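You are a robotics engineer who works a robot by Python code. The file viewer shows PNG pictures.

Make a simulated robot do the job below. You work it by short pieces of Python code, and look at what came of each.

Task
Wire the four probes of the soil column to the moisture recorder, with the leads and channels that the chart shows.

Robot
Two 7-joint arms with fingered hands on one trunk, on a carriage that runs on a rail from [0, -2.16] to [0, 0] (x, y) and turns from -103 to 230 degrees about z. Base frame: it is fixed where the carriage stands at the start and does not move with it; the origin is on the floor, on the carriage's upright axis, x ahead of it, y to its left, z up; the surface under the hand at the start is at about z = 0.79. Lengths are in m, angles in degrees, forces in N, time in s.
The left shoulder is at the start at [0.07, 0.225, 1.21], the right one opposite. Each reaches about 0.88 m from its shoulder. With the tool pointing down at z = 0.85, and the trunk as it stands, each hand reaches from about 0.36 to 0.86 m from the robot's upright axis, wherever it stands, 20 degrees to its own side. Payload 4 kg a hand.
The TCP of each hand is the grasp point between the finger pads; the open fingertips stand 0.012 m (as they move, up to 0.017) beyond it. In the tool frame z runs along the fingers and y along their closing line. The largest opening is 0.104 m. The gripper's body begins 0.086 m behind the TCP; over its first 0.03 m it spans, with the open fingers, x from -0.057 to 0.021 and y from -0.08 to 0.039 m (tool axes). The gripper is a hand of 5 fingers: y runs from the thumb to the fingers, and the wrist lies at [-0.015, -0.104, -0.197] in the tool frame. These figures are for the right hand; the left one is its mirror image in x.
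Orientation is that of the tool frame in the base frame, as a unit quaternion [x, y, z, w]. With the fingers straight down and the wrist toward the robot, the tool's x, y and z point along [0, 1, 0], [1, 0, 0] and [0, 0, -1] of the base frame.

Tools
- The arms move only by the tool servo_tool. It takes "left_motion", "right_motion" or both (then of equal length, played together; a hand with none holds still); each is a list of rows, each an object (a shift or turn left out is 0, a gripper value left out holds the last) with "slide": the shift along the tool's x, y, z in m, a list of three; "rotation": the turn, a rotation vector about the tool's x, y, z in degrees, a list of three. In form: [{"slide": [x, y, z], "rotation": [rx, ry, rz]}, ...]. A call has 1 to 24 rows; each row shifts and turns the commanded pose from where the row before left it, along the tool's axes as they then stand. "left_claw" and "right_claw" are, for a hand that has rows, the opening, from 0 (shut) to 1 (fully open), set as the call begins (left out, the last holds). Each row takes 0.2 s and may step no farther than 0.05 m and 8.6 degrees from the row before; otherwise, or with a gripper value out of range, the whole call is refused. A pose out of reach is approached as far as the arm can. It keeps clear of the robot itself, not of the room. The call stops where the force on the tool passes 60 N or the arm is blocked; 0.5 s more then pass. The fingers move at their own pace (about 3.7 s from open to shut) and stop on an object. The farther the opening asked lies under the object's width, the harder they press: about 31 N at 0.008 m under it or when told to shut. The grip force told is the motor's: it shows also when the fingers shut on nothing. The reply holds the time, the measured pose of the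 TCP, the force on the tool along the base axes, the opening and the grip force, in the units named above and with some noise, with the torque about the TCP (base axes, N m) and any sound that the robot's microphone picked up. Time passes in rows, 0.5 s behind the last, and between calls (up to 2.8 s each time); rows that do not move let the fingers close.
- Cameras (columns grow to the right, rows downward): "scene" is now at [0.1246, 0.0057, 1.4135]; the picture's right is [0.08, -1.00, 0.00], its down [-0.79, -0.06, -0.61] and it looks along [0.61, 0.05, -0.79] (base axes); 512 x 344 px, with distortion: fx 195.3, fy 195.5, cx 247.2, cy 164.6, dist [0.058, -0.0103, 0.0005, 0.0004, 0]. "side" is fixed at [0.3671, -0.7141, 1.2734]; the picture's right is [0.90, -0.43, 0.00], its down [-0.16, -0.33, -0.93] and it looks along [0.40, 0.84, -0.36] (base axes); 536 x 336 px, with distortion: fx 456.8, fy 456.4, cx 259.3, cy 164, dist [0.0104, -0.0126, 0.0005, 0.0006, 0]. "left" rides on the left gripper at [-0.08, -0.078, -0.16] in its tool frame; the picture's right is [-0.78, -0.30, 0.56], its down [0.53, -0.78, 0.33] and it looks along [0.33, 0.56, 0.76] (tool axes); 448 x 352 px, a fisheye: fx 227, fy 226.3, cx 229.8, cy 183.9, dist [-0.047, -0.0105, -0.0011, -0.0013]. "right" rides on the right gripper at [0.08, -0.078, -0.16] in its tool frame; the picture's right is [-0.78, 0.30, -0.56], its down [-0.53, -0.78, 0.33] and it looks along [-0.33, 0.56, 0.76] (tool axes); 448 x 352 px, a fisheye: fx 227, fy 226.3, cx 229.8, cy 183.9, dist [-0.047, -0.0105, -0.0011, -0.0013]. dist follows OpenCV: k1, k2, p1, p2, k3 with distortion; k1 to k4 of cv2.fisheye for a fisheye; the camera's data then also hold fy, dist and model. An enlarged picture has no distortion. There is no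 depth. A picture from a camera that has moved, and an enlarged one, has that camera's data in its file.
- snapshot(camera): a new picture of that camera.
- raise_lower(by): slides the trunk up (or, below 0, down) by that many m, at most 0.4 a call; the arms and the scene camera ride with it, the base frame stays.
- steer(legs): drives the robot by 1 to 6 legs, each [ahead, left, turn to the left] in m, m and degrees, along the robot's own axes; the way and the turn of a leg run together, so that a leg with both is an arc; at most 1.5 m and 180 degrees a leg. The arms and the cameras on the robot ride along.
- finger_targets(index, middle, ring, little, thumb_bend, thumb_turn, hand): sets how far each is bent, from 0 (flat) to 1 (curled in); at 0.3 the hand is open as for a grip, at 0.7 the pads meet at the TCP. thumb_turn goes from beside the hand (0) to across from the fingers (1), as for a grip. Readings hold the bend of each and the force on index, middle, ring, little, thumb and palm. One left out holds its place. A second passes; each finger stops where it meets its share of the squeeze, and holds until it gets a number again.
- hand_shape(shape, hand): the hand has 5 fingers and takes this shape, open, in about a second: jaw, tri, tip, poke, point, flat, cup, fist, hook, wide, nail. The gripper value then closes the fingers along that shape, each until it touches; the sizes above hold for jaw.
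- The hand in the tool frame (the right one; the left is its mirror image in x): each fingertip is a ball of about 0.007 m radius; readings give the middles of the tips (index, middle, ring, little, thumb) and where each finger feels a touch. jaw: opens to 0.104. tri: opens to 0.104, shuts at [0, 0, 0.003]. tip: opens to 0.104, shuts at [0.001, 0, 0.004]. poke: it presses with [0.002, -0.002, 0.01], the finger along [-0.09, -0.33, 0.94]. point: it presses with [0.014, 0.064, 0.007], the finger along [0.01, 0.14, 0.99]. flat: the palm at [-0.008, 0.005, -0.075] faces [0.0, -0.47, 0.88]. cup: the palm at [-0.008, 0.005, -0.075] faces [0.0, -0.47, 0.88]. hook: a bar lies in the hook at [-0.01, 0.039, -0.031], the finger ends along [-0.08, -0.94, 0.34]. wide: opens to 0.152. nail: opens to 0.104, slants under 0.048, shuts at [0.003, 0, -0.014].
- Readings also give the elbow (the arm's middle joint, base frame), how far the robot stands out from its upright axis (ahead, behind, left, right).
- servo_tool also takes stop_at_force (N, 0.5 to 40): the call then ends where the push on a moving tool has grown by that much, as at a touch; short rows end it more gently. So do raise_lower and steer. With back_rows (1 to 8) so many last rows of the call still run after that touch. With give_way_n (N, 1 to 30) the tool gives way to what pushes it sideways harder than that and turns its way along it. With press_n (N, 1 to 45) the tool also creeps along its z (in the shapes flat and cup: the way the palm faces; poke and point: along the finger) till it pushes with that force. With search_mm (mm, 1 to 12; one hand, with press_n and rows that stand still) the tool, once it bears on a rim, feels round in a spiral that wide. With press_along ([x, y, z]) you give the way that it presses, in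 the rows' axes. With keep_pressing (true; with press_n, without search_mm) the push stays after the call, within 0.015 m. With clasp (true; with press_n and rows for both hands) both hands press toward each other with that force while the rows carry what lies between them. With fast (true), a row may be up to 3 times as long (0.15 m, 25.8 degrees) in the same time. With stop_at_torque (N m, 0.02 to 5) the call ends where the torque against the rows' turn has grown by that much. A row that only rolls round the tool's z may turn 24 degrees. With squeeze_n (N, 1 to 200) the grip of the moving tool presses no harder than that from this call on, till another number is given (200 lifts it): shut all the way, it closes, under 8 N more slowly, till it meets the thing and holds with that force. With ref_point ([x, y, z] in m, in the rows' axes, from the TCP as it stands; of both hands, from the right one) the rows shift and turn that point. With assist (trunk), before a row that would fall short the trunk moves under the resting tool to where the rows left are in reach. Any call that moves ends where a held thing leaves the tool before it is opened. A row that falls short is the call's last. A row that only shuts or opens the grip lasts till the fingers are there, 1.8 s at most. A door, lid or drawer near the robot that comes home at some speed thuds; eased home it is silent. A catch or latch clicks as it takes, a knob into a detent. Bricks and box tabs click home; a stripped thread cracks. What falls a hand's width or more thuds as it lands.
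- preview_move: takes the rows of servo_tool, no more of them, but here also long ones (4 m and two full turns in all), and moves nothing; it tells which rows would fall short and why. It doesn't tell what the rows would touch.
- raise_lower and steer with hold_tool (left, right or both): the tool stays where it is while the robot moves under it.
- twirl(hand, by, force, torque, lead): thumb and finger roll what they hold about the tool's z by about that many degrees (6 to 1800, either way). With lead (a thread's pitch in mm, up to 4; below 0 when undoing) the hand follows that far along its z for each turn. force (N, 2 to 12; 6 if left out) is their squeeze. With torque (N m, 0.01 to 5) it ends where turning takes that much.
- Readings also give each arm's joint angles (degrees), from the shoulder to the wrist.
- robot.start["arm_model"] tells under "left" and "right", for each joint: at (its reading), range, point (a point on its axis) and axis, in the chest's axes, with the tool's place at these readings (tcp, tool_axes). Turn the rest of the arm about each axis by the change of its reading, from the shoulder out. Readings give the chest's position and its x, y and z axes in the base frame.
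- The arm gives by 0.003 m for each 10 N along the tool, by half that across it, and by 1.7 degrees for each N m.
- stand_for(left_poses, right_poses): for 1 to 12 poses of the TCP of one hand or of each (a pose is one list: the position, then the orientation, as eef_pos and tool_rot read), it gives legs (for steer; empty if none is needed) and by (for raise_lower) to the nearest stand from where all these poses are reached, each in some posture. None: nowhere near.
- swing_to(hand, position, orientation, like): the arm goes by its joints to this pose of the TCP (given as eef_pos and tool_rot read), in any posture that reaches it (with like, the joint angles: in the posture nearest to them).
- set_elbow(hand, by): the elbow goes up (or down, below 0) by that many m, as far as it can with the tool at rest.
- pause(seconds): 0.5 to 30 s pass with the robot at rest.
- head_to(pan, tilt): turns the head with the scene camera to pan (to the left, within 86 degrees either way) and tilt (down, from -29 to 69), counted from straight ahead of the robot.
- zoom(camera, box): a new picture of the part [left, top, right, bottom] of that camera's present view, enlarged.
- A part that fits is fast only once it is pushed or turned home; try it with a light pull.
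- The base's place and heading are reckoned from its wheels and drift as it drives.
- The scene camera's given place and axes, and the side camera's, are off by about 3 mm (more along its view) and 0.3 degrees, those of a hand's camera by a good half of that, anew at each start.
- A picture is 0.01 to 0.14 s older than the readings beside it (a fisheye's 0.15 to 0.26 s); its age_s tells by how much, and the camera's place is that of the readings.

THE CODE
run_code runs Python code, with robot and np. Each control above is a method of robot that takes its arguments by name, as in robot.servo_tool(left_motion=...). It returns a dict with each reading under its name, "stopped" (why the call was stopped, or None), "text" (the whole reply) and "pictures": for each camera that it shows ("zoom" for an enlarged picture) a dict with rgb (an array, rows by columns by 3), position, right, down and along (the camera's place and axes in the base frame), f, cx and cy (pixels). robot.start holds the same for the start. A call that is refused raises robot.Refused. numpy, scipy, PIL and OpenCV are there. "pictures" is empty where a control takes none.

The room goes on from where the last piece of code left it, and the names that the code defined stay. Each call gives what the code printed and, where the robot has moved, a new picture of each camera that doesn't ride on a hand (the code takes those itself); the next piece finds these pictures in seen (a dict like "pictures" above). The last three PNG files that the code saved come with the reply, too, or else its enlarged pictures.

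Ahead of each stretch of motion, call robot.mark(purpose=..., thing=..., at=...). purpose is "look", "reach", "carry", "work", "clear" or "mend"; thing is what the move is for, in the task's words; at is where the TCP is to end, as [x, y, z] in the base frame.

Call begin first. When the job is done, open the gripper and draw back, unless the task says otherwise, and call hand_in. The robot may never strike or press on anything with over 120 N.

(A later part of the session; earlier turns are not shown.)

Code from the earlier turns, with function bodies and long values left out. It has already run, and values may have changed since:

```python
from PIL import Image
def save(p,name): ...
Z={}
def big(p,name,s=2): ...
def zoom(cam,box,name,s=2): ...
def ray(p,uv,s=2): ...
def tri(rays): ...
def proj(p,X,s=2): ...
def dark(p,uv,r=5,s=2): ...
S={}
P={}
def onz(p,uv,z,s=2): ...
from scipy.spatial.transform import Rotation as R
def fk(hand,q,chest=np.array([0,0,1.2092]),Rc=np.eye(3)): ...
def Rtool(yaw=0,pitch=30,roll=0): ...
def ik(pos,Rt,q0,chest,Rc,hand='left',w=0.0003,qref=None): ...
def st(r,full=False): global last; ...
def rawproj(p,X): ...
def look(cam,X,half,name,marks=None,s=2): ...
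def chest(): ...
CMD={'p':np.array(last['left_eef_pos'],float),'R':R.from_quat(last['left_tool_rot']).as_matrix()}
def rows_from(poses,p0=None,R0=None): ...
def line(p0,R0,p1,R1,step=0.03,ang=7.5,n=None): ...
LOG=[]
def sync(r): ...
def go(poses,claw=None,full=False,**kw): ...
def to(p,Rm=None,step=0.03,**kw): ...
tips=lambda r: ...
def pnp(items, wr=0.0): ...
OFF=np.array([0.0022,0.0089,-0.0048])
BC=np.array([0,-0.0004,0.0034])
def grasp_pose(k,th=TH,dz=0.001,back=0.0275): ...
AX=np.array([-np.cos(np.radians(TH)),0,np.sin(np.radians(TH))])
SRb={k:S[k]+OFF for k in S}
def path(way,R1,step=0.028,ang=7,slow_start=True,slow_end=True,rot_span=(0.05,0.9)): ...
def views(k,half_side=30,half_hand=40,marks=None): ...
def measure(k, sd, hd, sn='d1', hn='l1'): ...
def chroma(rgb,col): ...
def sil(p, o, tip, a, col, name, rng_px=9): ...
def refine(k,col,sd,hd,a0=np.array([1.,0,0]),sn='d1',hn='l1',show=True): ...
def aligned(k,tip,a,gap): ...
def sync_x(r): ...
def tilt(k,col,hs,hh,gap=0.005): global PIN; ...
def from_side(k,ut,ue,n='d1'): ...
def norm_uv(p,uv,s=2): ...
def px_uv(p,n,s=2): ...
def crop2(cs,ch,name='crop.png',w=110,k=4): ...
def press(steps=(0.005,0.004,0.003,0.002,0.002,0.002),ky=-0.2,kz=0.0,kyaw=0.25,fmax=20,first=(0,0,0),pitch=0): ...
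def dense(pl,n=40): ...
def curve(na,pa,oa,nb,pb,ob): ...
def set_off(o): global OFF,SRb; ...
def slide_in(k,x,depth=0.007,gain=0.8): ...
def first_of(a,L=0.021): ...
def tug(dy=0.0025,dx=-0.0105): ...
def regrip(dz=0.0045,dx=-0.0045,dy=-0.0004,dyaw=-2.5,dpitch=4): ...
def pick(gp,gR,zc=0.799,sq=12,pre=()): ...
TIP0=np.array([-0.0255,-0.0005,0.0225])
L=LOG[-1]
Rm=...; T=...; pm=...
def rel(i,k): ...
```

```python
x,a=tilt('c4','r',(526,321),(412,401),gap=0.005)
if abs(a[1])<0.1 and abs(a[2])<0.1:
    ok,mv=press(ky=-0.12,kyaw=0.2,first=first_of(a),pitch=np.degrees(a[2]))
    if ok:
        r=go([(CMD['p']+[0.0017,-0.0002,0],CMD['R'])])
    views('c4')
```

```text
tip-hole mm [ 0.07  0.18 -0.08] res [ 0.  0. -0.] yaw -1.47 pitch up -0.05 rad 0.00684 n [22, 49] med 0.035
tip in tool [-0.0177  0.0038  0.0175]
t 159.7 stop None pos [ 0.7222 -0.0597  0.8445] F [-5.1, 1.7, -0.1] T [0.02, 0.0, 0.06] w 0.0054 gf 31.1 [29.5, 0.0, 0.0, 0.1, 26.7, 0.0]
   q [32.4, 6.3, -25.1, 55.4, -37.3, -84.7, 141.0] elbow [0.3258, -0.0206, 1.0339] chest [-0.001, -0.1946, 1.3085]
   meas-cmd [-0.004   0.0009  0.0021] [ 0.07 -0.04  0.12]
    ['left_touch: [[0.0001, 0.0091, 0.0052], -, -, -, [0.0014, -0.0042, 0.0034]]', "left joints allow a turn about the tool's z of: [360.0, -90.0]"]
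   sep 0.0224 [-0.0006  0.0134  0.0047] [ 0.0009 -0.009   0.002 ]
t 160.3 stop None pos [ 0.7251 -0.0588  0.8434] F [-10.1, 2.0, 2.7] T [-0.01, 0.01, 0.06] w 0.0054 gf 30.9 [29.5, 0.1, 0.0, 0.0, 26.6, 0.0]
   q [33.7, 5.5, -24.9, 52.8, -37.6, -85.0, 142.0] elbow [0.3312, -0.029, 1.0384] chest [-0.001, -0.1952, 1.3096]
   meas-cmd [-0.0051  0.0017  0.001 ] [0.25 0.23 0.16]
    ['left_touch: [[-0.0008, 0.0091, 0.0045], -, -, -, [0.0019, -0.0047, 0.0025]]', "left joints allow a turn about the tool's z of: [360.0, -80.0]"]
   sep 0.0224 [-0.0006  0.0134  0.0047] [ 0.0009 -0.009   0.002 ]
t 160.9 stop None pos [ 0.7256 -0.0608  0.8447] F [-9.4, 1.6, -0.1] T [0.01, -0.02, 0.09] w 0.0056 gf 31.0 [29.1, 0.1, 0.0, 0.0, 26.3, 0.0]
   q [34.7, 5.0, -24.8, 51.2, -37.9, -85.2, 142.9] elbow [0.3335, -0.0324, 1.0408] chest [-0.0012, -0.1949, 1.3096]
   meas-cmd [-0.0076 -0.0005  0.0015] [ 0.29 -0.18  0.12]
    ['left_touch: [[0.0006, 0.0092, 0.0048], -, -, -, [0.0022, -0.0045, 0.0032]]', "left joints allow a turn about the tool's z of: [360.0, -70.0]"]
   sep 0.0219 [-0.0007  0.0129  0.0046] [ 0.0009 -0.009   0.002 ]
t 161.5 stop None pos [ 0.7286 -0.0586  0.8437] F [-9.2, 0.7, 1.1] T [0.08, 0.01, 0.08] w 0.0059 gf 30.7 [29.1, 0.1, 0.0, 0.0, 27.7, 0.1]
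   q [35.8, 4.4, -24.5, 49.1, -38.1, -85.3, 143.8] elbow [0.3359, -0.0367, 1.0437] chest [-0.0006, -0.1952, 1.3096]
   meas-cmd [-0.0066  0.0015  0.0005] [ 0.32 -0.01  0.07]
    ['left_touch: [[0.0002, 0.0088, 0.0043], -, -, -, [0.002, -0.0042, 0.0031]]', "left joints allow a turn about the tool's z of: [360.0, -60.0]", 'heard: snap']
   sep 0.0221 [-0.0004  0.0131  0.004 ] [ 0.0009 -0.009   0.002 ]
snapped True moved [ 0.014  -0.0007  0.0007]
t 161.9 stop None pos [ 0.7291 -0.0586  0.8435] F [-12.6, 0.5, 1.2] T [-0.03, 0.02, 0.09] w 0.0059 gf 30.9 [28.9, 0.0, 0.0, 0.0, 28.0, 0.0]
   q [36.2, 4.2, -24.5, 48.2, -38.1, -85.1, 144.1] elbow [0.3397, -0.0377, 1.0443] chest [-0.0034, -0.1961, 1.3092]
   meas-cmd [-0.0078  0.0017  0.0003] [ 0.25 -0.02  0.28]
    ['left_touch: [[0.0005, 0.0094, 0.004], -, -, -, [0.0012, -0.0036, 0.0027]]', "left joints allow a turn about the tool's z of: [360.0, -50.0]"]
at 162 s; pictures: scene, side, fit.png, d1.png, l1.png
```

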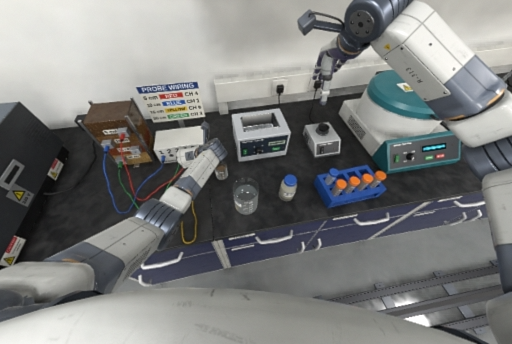

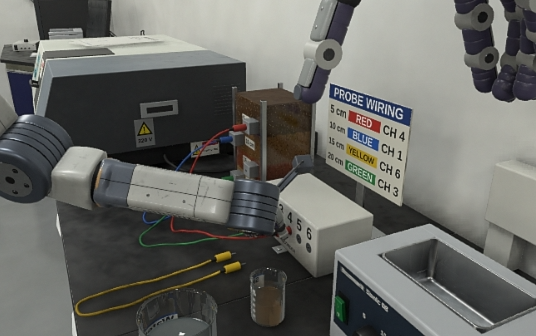

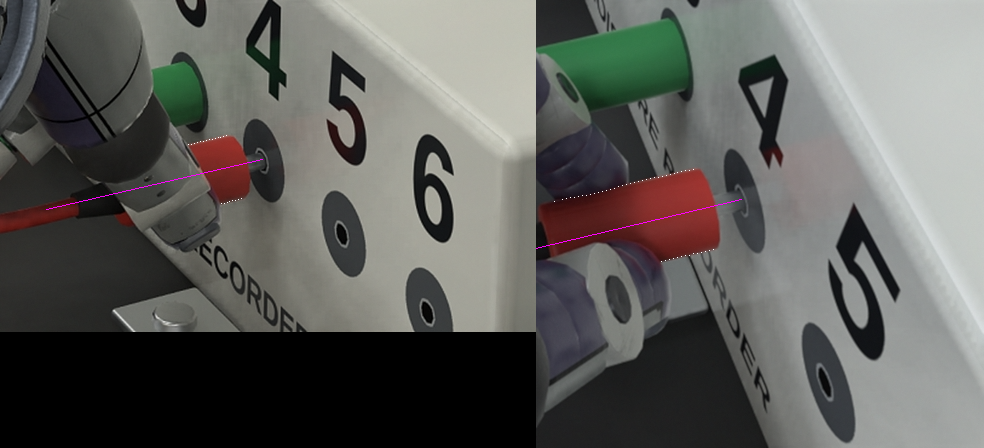

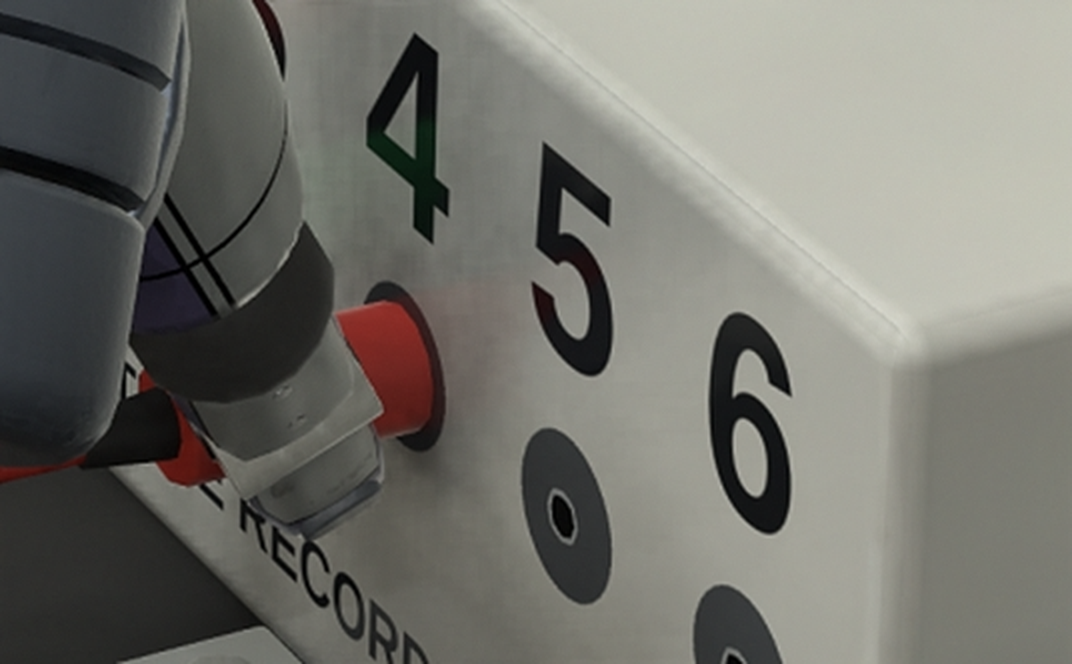

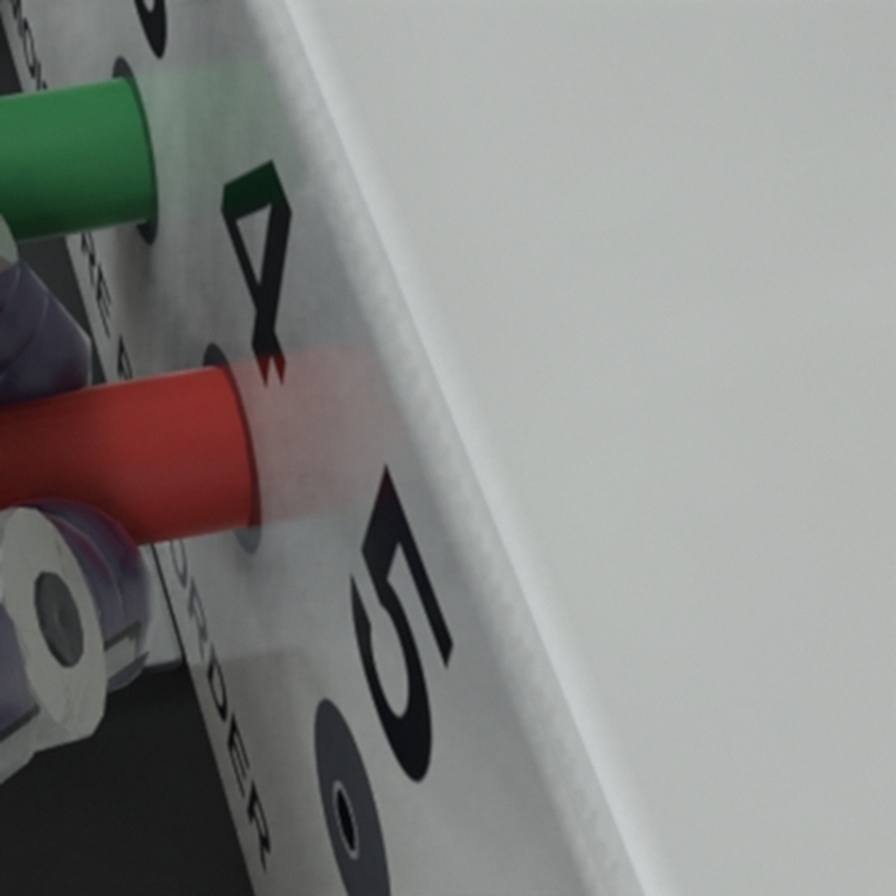

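```python
r=tug(dy=0.0008,dx=-0.011)
rel(len(LOG)-1,'c4')
look('left',SRb['c4']-[0.015,0,0],40,'l1')
look('side',np.array([0.625,-0.045,0.803]),40,'d1')
look('side',np.array([0.6,0.03,0.86]),140,'d2')
```

```text
t 162.8 stop None pos [ 0.7267 -0.0593  0.8438] F [4.2, 0.0, -1.8] T [0.02, 0.0, -0.06] w 0.0061 gf 31.3 [27.4, 0.0, 0.0, 0.1, 26.4, 0.1]
   q [33.1, 5.9, -24.8, 54.2, -37.8, -84.6, 141.4] elbow [0.3281, -0.0249, 1.0347] chest [0.0013, -0.1951, 1.3087]
   meas-cmd [0.0008 0.0002 0.0009] [ 0.19 -0.31 -0.28]
    ['left_mean force: [4.13, -0.31, -1.53]', 'left_touch: [[-0.0011, 0.0098, 0.0041], -, -, -, [-0.0003, -0.005, 0.0033]]', 'right_mean force: [-0.35, 0.29, -0.04]', "left joints allow a turn about the tool's z of: [360.0, -90.0]"]
113 c4 tcp [-19.1  -4.2   4.1] idx [-16.2   8.1   2.4] thb [-16.3 -12.4   1.8] F [4.2, 0.0, -1.8] 27.4 ytool [-0.042  0.993  0.106] z [ 0.605  0.11  -0.789]
at 163 s; pictures: scene, side, l1.png, d1.png, d2.png
```

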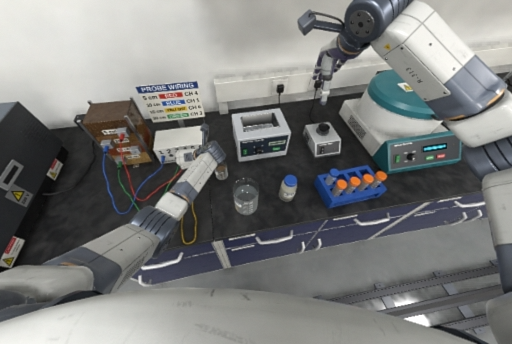

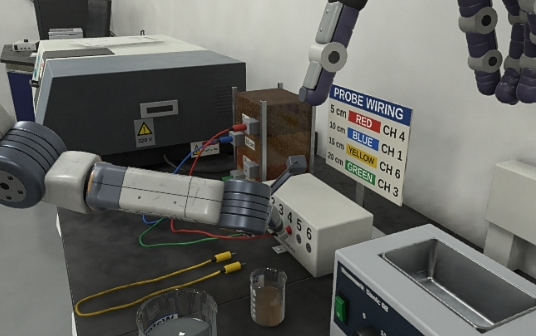

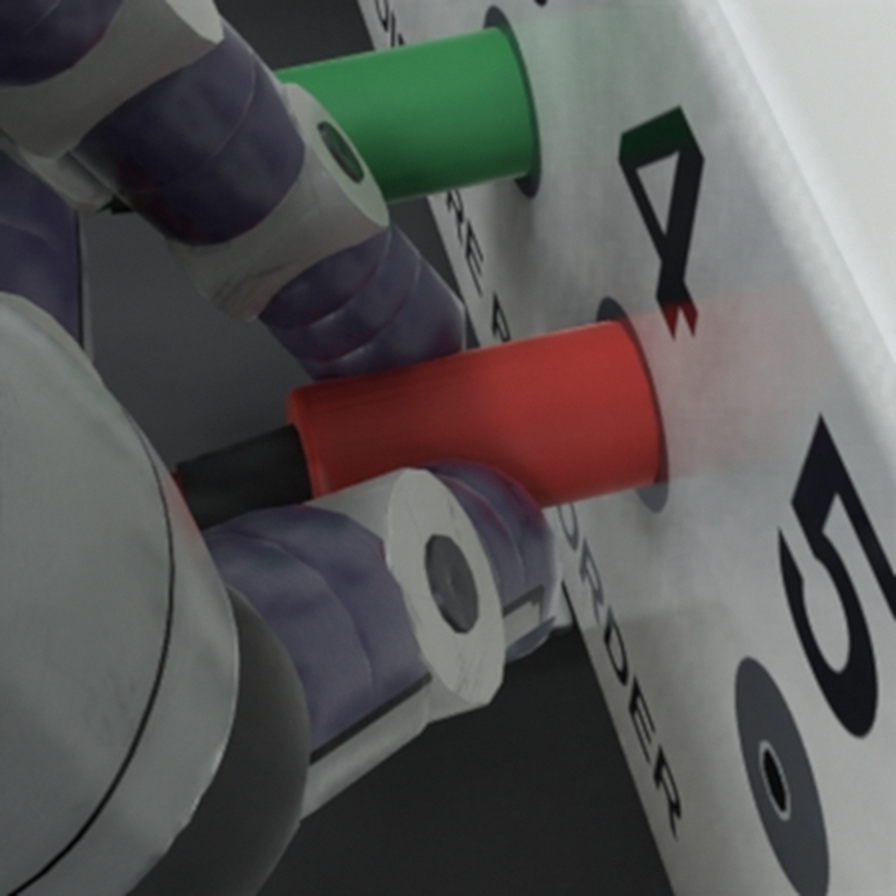

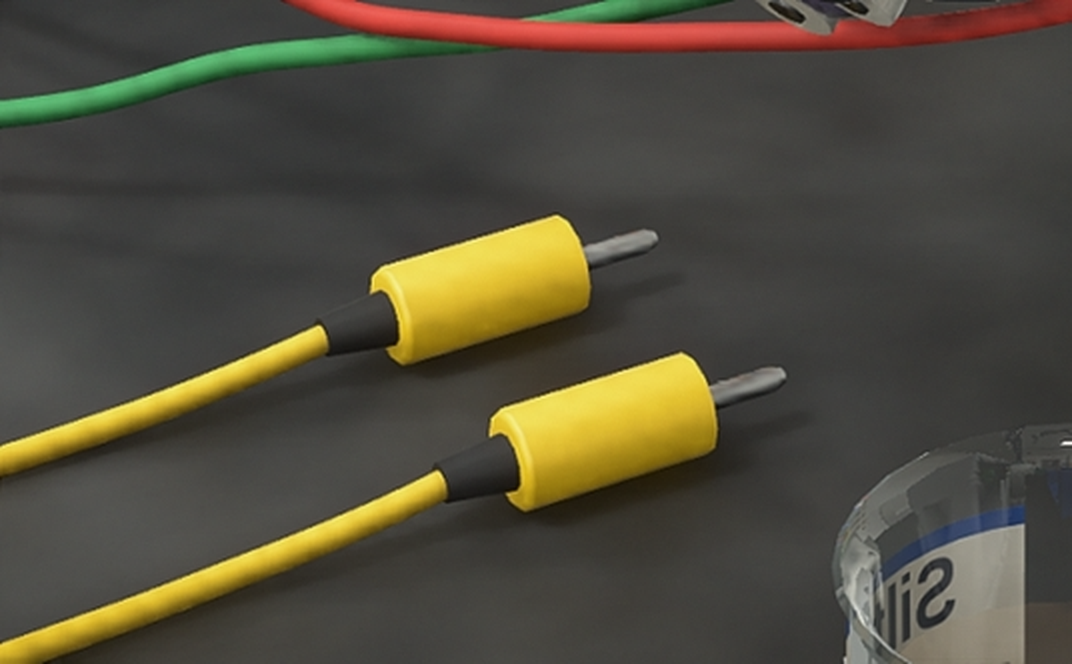

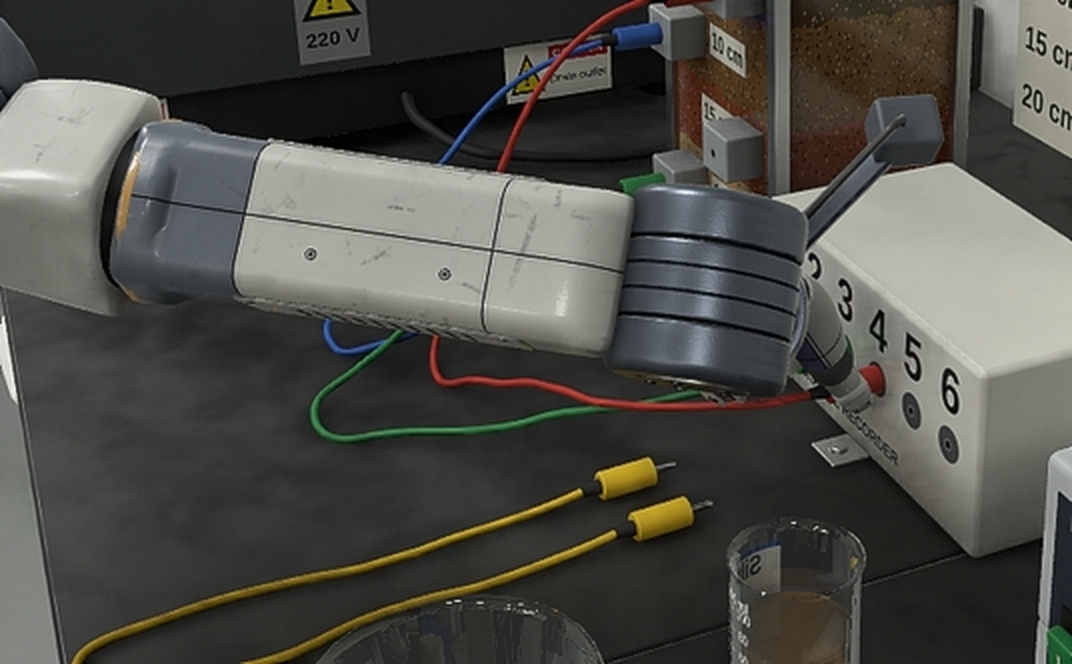

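```python
for k in P:
    t,e=P[k]; v=t-e; print(k,t,e,np.degrees(np.arctan2(v[1],v[0])).round(1))
from_side('y1',(657,238),(322,338)); from_side('y2',(786,375),(440,484))
print(BC,TIP0,AX)
look('scene',np.array([0.6,0.03,0.83]),65,'s1')
p=robot.snapshot(camera='left')['pictures']['left']; Image.fromarray(p['rgb']).resize((896,704),Image.LANCZOS).save('lraw.png')
```

```text
b1 [0.6994 0.2135 0.8029] [0.6484 0.2197 0.8035] -7.0
b2 [0.694  0.169  0.8033] [0.6423 0.1719 0.8033] -3.2
r1 [0.7577 0.1125 0.8034] [0.7094 0.1282 0.803 ] -18.0
r2 [0.6845 0.0506 0.8033] [0.634  0.035  0.8033] 17.2
g1 [0.6304 0.1104 0.8033] [0.583  0.0944 0.8025] 18.7
g2 [0.6506 0.0451 0.8033] [0.6051 0.069  0.8033] -27.8
y1 [ 0.6502 -0.0264  0.8026] [ 0.599  -0.0292  0.803 ] 3.1
y2 [ 0.6524 -0.066   0.8026] [ 0.6015 -0.0686  0.8025] 2.9
y1 (array([ 0.6499, -0.0275,  0.8033]), array([ 0.5983, -0.0307,  0.8033])) 0.0517 3.6
y2 (array([ 0.6523, -0.0668,  0.8033]), array([ 0.6004, -0.0701,  0.8033])) 0.052 3.7
[ 0.     -0.0004  0.0034] [-0.0255 -0.0005  0.0225] [-0.8192  0.      0.5736]
at 163 s; pictures: s1.png, lraw.png
```

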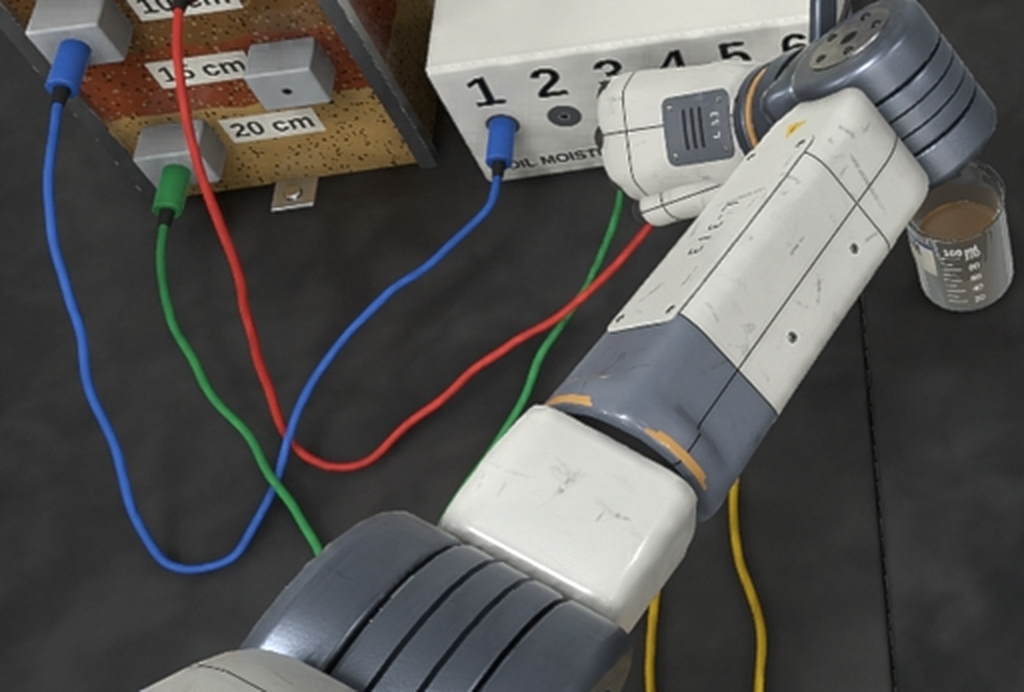

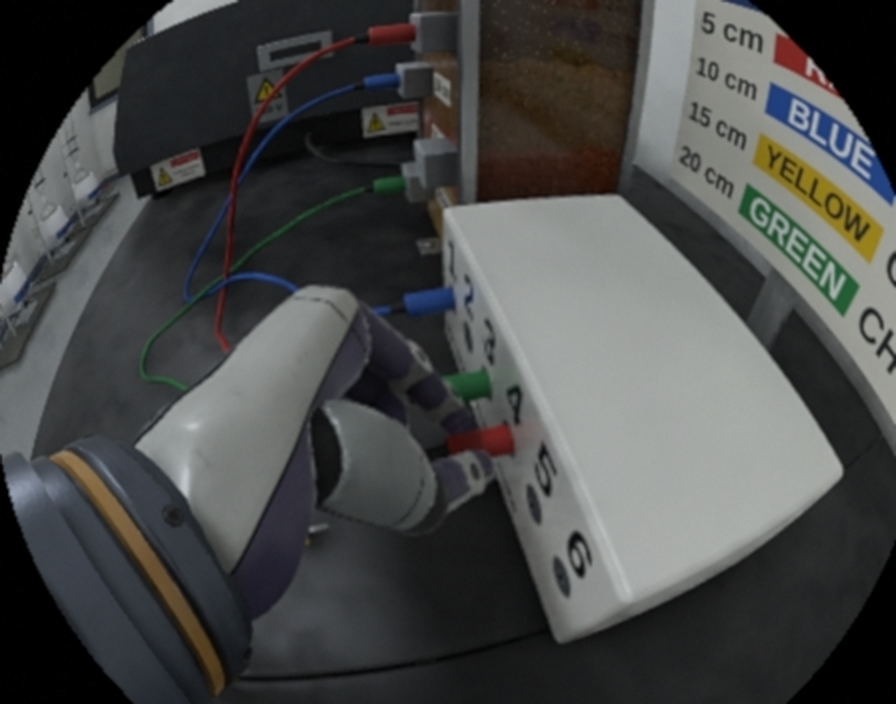

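```python
def scoff(n,pairs):
    A=[];b=[]
    for k,u in pairs:
        o,d=ray(Z[n],u); Pm=np.eye(3)-np.outer(d,d); A.append(Pm); b.append(Pm@(o-S[k]))
    A.append(0.1*np.eye(3)); b.append(0.1*OFF)
    return np.linalg.lstsq(np.vstack(A),np.concatenate(b),rcond=None)[0]
print(S.keys())
so=scoff('s1',[('c2',(564,116)),('p15',(287,91))]); print(so)
red_s=[(650,226),(620,258),(590,292),(560,317),(520,341),(480,364),(450,392),(410,423),(380,452),(350,467),(320,464),(295,449),(275,415),(255,350),(238,280),(205,190),(183,100),(177,20)]
rc=curve('d2',[(760,404),(720,406),(680,406),(640,405),(600,401),(560,390),(520,382),(480,380),(445,381),(434,350)],np.zeros(3),'s1',red_s,so)
gr_s=[(620,192),(610,240),(590,280),(565,320),(540,355),(522,400),(497,440),(445,515)]
print()
gc=curve('d2',[(680,397),(580,411),(540,419),(500,428),(450,432)],np.zeros(3),'s1',gr_s,so)
print()
rc2=curve('d2',[(640,2),(600,23),(560,62),(530,105),(512,145),(502,168)],np.zeros(3),'s1',red_s,so)
```

```text
dict_keys(['p5', 'p10', 'p15', 'p20', 'c1', 'c2', 'c3', 'c4', 'c5', 'c6'])
[ 0.0032 -0.0021 -0.0051]
[0.856 0.306 0.608] 0.0002
[0.814 0.286 0.629] 0.0002
[ 0.65  -0.032  0.839] 0.0001
[0.737 0.247 0.67 ] 0.0
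[ 0.621 -0.     0.833] 0.0
[0.608 0.023 0.83 ] 0.0
[0.596 0.054 0.822] 0.0
[0.582 0.08  0.813] 0.0001
[0.569 0.104 0.803] 0.0
[0.558 0.078 0.838] 0.0

[ 0.656 -0.018  0.835] 0.0
[0.613 0.01  0.823] 0.0001
[0.596 0.023 0.816] 0.0001
[0.578 0.033 0.81 ] 0.0
[0.556 0.048 0.805] 0.0001

[0.701 0.135 0.993] 0.0001
[0.676 0.132 0.985] 0.0001
[0.653 0.132 0.966] 0.0001
[0.635 0.133 0.944] 0.0002
[0.623 0.133 0.922] 0.0002
[0.617 0.134 0.909] 0.0
at 163 s; pictures: none, as the robot has not moved
```

```python
set_off([0.0012,0.006,-0.0048])
P['y1']=(np.array([0.6501,-0.0268,0.803]),np.array([0.5987,-0.0298,0.803]))
gp,gR=grasp_pose('y1',back=0.029); print(gp)
def prev(poses):
    rows=[]; p,Rm=CMD['p'],CMD['R']
    for q,Rq in poses:
        rows.append(dict(slide=[float(v) for v in Rm.T@(np.array(q)-p)],rotation=[float(v) for v in np.degrees(R.from_matrix(Rm.T@Rq).as_rotvec())])); p,Rm=np.array(q),Rq
    return robot.preview_move(left_motion=rows)['text']
for roll in (8,15,20,25):
    print(roll,prev([(gp,gR),(gp+[-0.035,0,0.08],gR),(SRb['p15']+[-0.04,0,0.007],Rtool(0,35,roll)),(SRb['p15']+[-0.003,0,0.002],Rtool(4,39,roll))]))
print(prev([(gp,gR),(SRb['c6']+[-0.04,0,0.007],Rtool(0,35,0)),(SRb['c6']+[-0.003,-0.003,0.002],Rtool(4,39,0))]))
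print([j['range'] for j in robot.start['arm_model']['left']['joints']] if 'joints' in robot.start['arm_model']['left'] else robot.start['arm_model']['left'])
```

```text
[ 0.6204 -0.0222  0.802 ]
8 every row is in reach
left fingertips at the last pose, as now bent (base frame): [[0.743, 0.152, 0.893], [0.698, 0.129, 0.933], [0.681, 0.127, 0.927], [0.668, 0.125, 0.924], [0.744, 0.131, 0.891]]
15 every row is in reach
left fingertips at the last pose, as now bent (base frame): [[0.743, 0.152, 0.894], [0.698, 0.125, 0.932], [0.681, 0.123, 0.926], [0.668, 0.121, 0.922], [0.743, 0.132, 0.89]]
20 every row is in reach
left fingertips at the last pose, as now bent (base frame): [[0.743, 0.152, 0.895], [0.699, 0.121, 0.931], [0.682, 0.12, 0.924], [0.669, 0.119, 0.921], [0.743, 0.132, 0.889]]
25 every row is in reach
left fingertips at the last pose, as now bent (base frame): [[0.743, 0.152, 0.896], [0.699, 0.118, 0.929], [0.682, 0.118, 0.923], [0.669, 0.116, 0.92], [0.743, 0.132, 0.889]]
every row is in reach
left fingertips at the last pose, as now bent (base frame): [[0.744, -0.113, 0.841], [0.698, -0.13, 0.884], [0.681, -0.133, 0.878], [0.668, -0.136, 0.875], [0.744, -0.134, 0.842]]
{'at': [55.66, 46.43, -26.25, 111.74, 51.02, -103.12, 34.54], 'range': [[-66.0, 170.0], [-23.0, 147.0], [-147.0, 147.0], [2.0, 144.0], [-164.0, 164.0], [-115.0, 115.0], [-172.0, 172.0]], 'point': [[0.07, 0.155, 0.0], [0.07, 0.225, 0.0], [0.128, 0.2989, -0.0397], [0.2789, 0.4652, -0.121], [0.3469, 0.42, -0.0561], [0.4567, 0.2999, 0.0884], [0.4898, 0.3, 0.0445]], 'axis': [[0.0, -1.0, 0.0], [0.5641, 0.0, 0.8257], [-0.5691, -0.7246, 0.3888], [0.2871, -0.6181, -0.7318], [-0.5049, 0.5516, -0.664], [-0.4522, -0.8242, -0.3408], [-0.6015, -0.0003, 0.7989]], 'slides': [False, False, False, False, False, False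, False], 'tcp': [0.5611, 0.285, -0.1089], 'tool_axes': [[-0.0008, 1.0, -0.0002], [1.0, 0.0008, -0.0005], [-0.0005, -0.0002, -1.0]]}
at 163 s; pictures: scene, side
```

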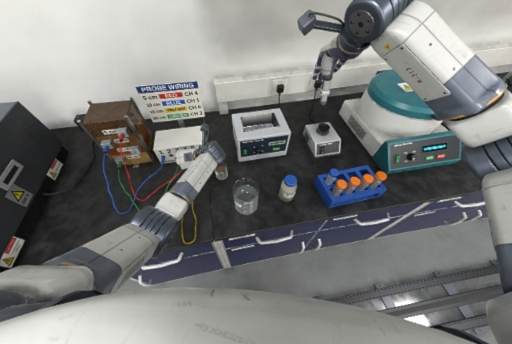

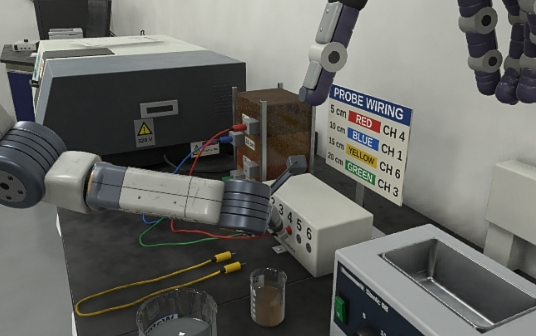

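```python
c=CMD['p'].copy(); R0=CMD['R']
robot.mark(purpose='clear',thing='red plug in channel 4',at=[float(v) for v in c+[-0.017,0,0.028]])
r=go([(c+[0.002,0,0],R0)]*3,claw=0.21)
gR=Rtool(3.3,35,-0.7)
pre=gp-gR[:,2]*0.04+[-0.002,-0.001,0]
robot.mark(purpose='reach',thing='yellow lead, first plug',at=[float(v) for v in gp])
ps=path([c+[-0.012,-0.002,0.028],[0.665,-0.045,0.885],pre+[0.008,-0.004,0.03],pre],gR,rot_span=(0.2,0.85))
r=go(ps+[ps[-1]])
look('left',P['y1'][0]+OFF-[0.028,0,-0.012],55,'l1',[P['y1'][0]+OFF,P['y1'][1]+OFF,P['y2'][0]+OFF,P['y2'][1]+OFF])
look('side',np.array([0.62,-0.03,0.82]),55,'d1')
look('scene',np.array([0.55,-0.1,0.87]),75,'s1')
```

```text
t 163.9 stop None pos [ 0.725  -0.0592  0.8444] F [-0.7, -0.3, 0.8] T [-0.01, -0.02, -0.01] w 0.0251 gf 0.1 [0.0, 0.0, 0.1, 0.0, 0.0, 0.0]
   q [33.2, 5.9, -24.7, 54.1, -37.8, -84.6, 141.4] elbow [0.3281, -0.0249, 1.0347] chest [-0.0002, -0.1955, 1.3097]
   meas-cmd [-0.0029  0.0003  0.0015] [ 0.15 -0.31 -0.17]
    ['left_mean force: [0.09, -0.25, -0.23]', 'right_mean force: [0.19, 0.09, -0.02]', "left joints allow a turn about the tool's z of: [360.0, -90.0]"]
t 166.5 stop None pos [ 0.5945 -0.0237  0.835 ] F [0.2, -0.1, -0.3] T [-0.01, -0.01, 0.0] w 0.0241 gf 0.0 [0.1, 0.0, 0.0, 0.1, 0.1, 0.0]
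   q [9.1, 13.4, -21.7, 90.7, -33.2, -94.4, 138.2] elbow [0.2142, 0.052, 0.9844] chest [-0.0002, -0.1956, 1.3095]
   meas-cmd [-0.001   0.0004  0.0003] [ 0.03 -0.15 -0.03]
    ["left joints allow a turn about the tool's z of: [360.0, -80.0]"]
at 167 s; pictures: scene, side, l1.png, d1.png, s1.png
```

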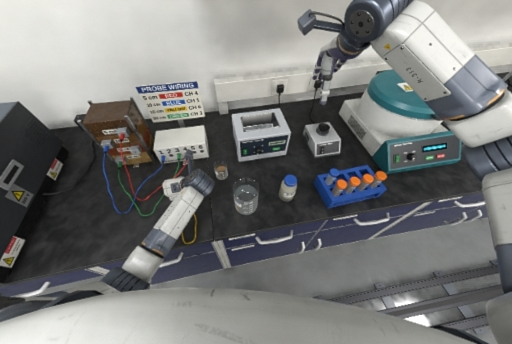

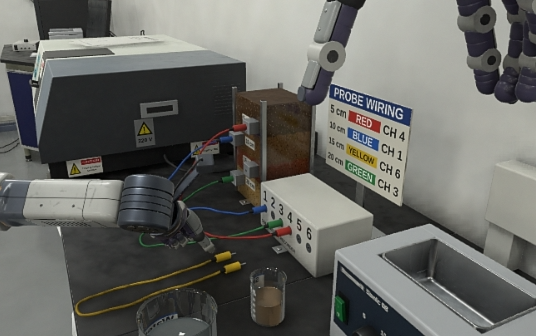

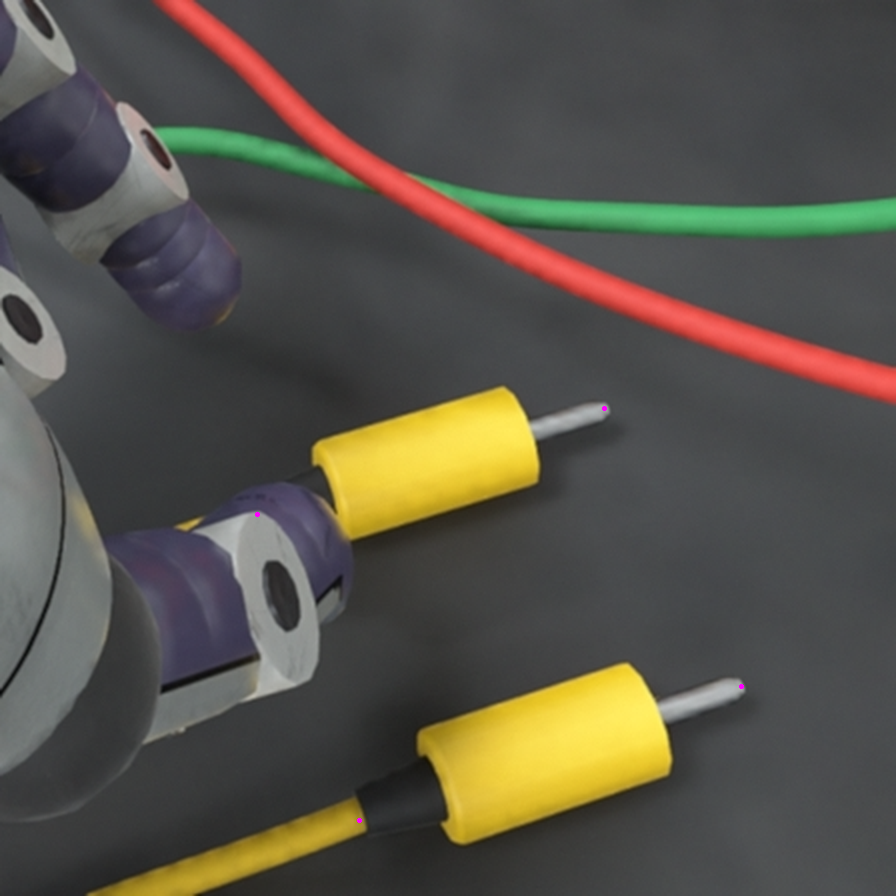

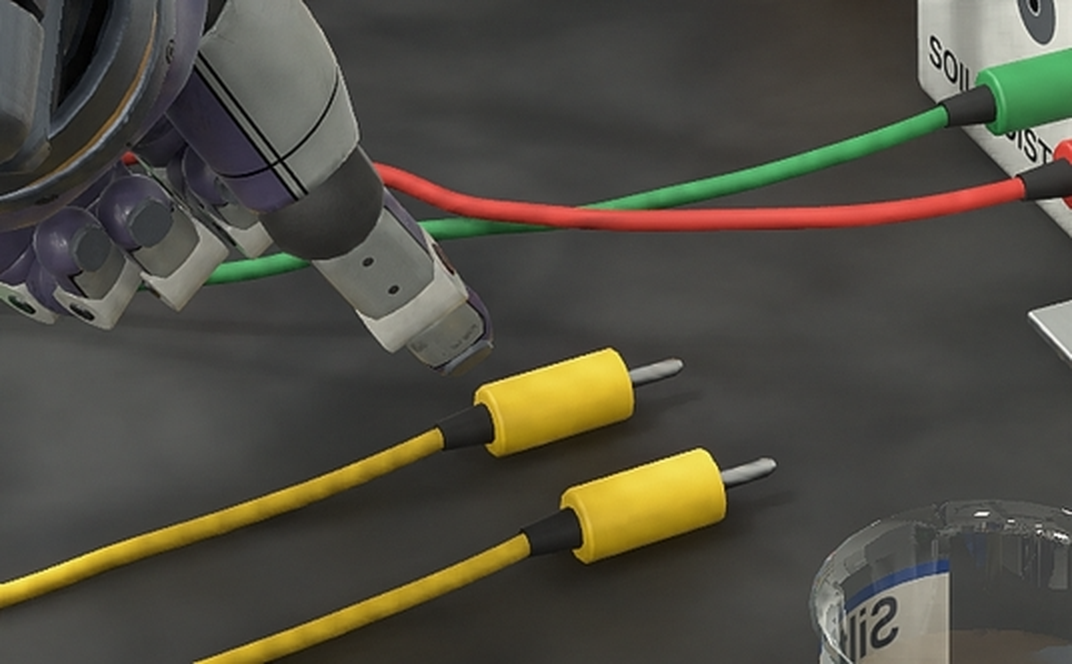

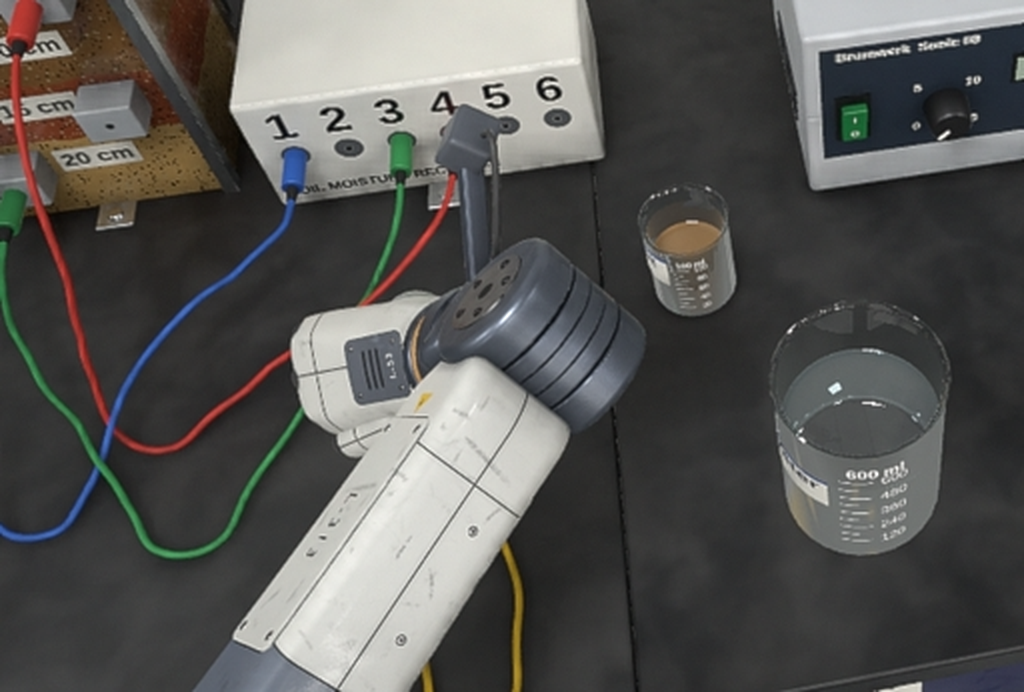

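```python
g=np.array([gp[0]+0.0008,gp[1]-0.0004,0.799])
r=go([(g+[-0.016,-0.0007,0.024],gR),(g+[-0.007,-0.0003,0.014],gR),(g+[-0.001,0,0.006],gR),(g+[0,0,0.002],gR),(g,gR),(g,gR)])
if r['left_eef_pos'][2]>0.8045 or max(r['left_finger forces'][1:4])>2: print('too high, not closing')
else: r=go([(g,gR)]*3,claw=0,squeeze_n=12,full=True)
look('left',P['y1'][0]+OFF-[0.028,0,-0.012],55,'l1')
look('side',np.array([0.62,-0.03,0.82]),55,'d1')
```

```text
t 168.2 stop None pos [ 0.6215 -0.0209  0.8011] F [-0.6, 0.0, 2.0] T [0.0, 0.0, 0.0] w 0.022 gf 2.9 [3.6, 0.0, 0.0, 0.0, 4.2, 0.1]
   q [13.0, 12.6, -22.3, 79.4, -32.5, -87.8, 142.0] elbow [0.2369, 0.0436, 0.9883] chest [-0.0002, -0.1956, 1.3098]
   meas-cmd [0.0003 0.0017 0.0021] [ 0.04 -0.25 -0.03]
    ['left_touch: [[-0.0002, 0.0058, 0.0027], -, -, -, [0.001, -0.0083, 0.0042]]', "left joints allow a turn about the tool's z of: [360.0, -90.0]"]
t 169.3 stop None pos [ 0.6212 -0.0208  0.8016] F [0.2, 0.8, 1.3] T [-0.01, -0.02, -0.02] w 0.0184 gf 7.7 [1.9, 0.0, 0.0, 0.1, 3.1, 0.1]
   q [13.0, 12.6, -22.2, 79.4, -32.4, -87.9, 141.9] elbow [0.2369, 0.0436, 0.9883] chest [-0.0005, -0.1957, 1.3098]
   tips [[-0.0008, 0.0117, 0.0034], [0.0081, -0.0017, -0.0589], [0.0245, -0.0055, -0.0655], [0.0368, -0.0048, -0.0698], [-0.0009, -0.0128, 0.0021]] [0.67, 1.0, 1.0, 1.0, 0.63, 1.0]
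   meas-cmd [0.     0.0018 0.0026] [ 0.04 -0.25 -0.03]
    ['left_mean force: [0.15, 0.12, 2.19]', 'left_touch: [[0.0, 0.0079, 0.0037], -, -, -, [0.001, -0.0083, 0.0048]]', 'right_mean force: [-0.1, -0.19, 0.02]', "left joints allow a turn about the tool's z of: [360.0, -90.0]"]
at 169 s; pictures: scene, side, l1.png, d1.png
```

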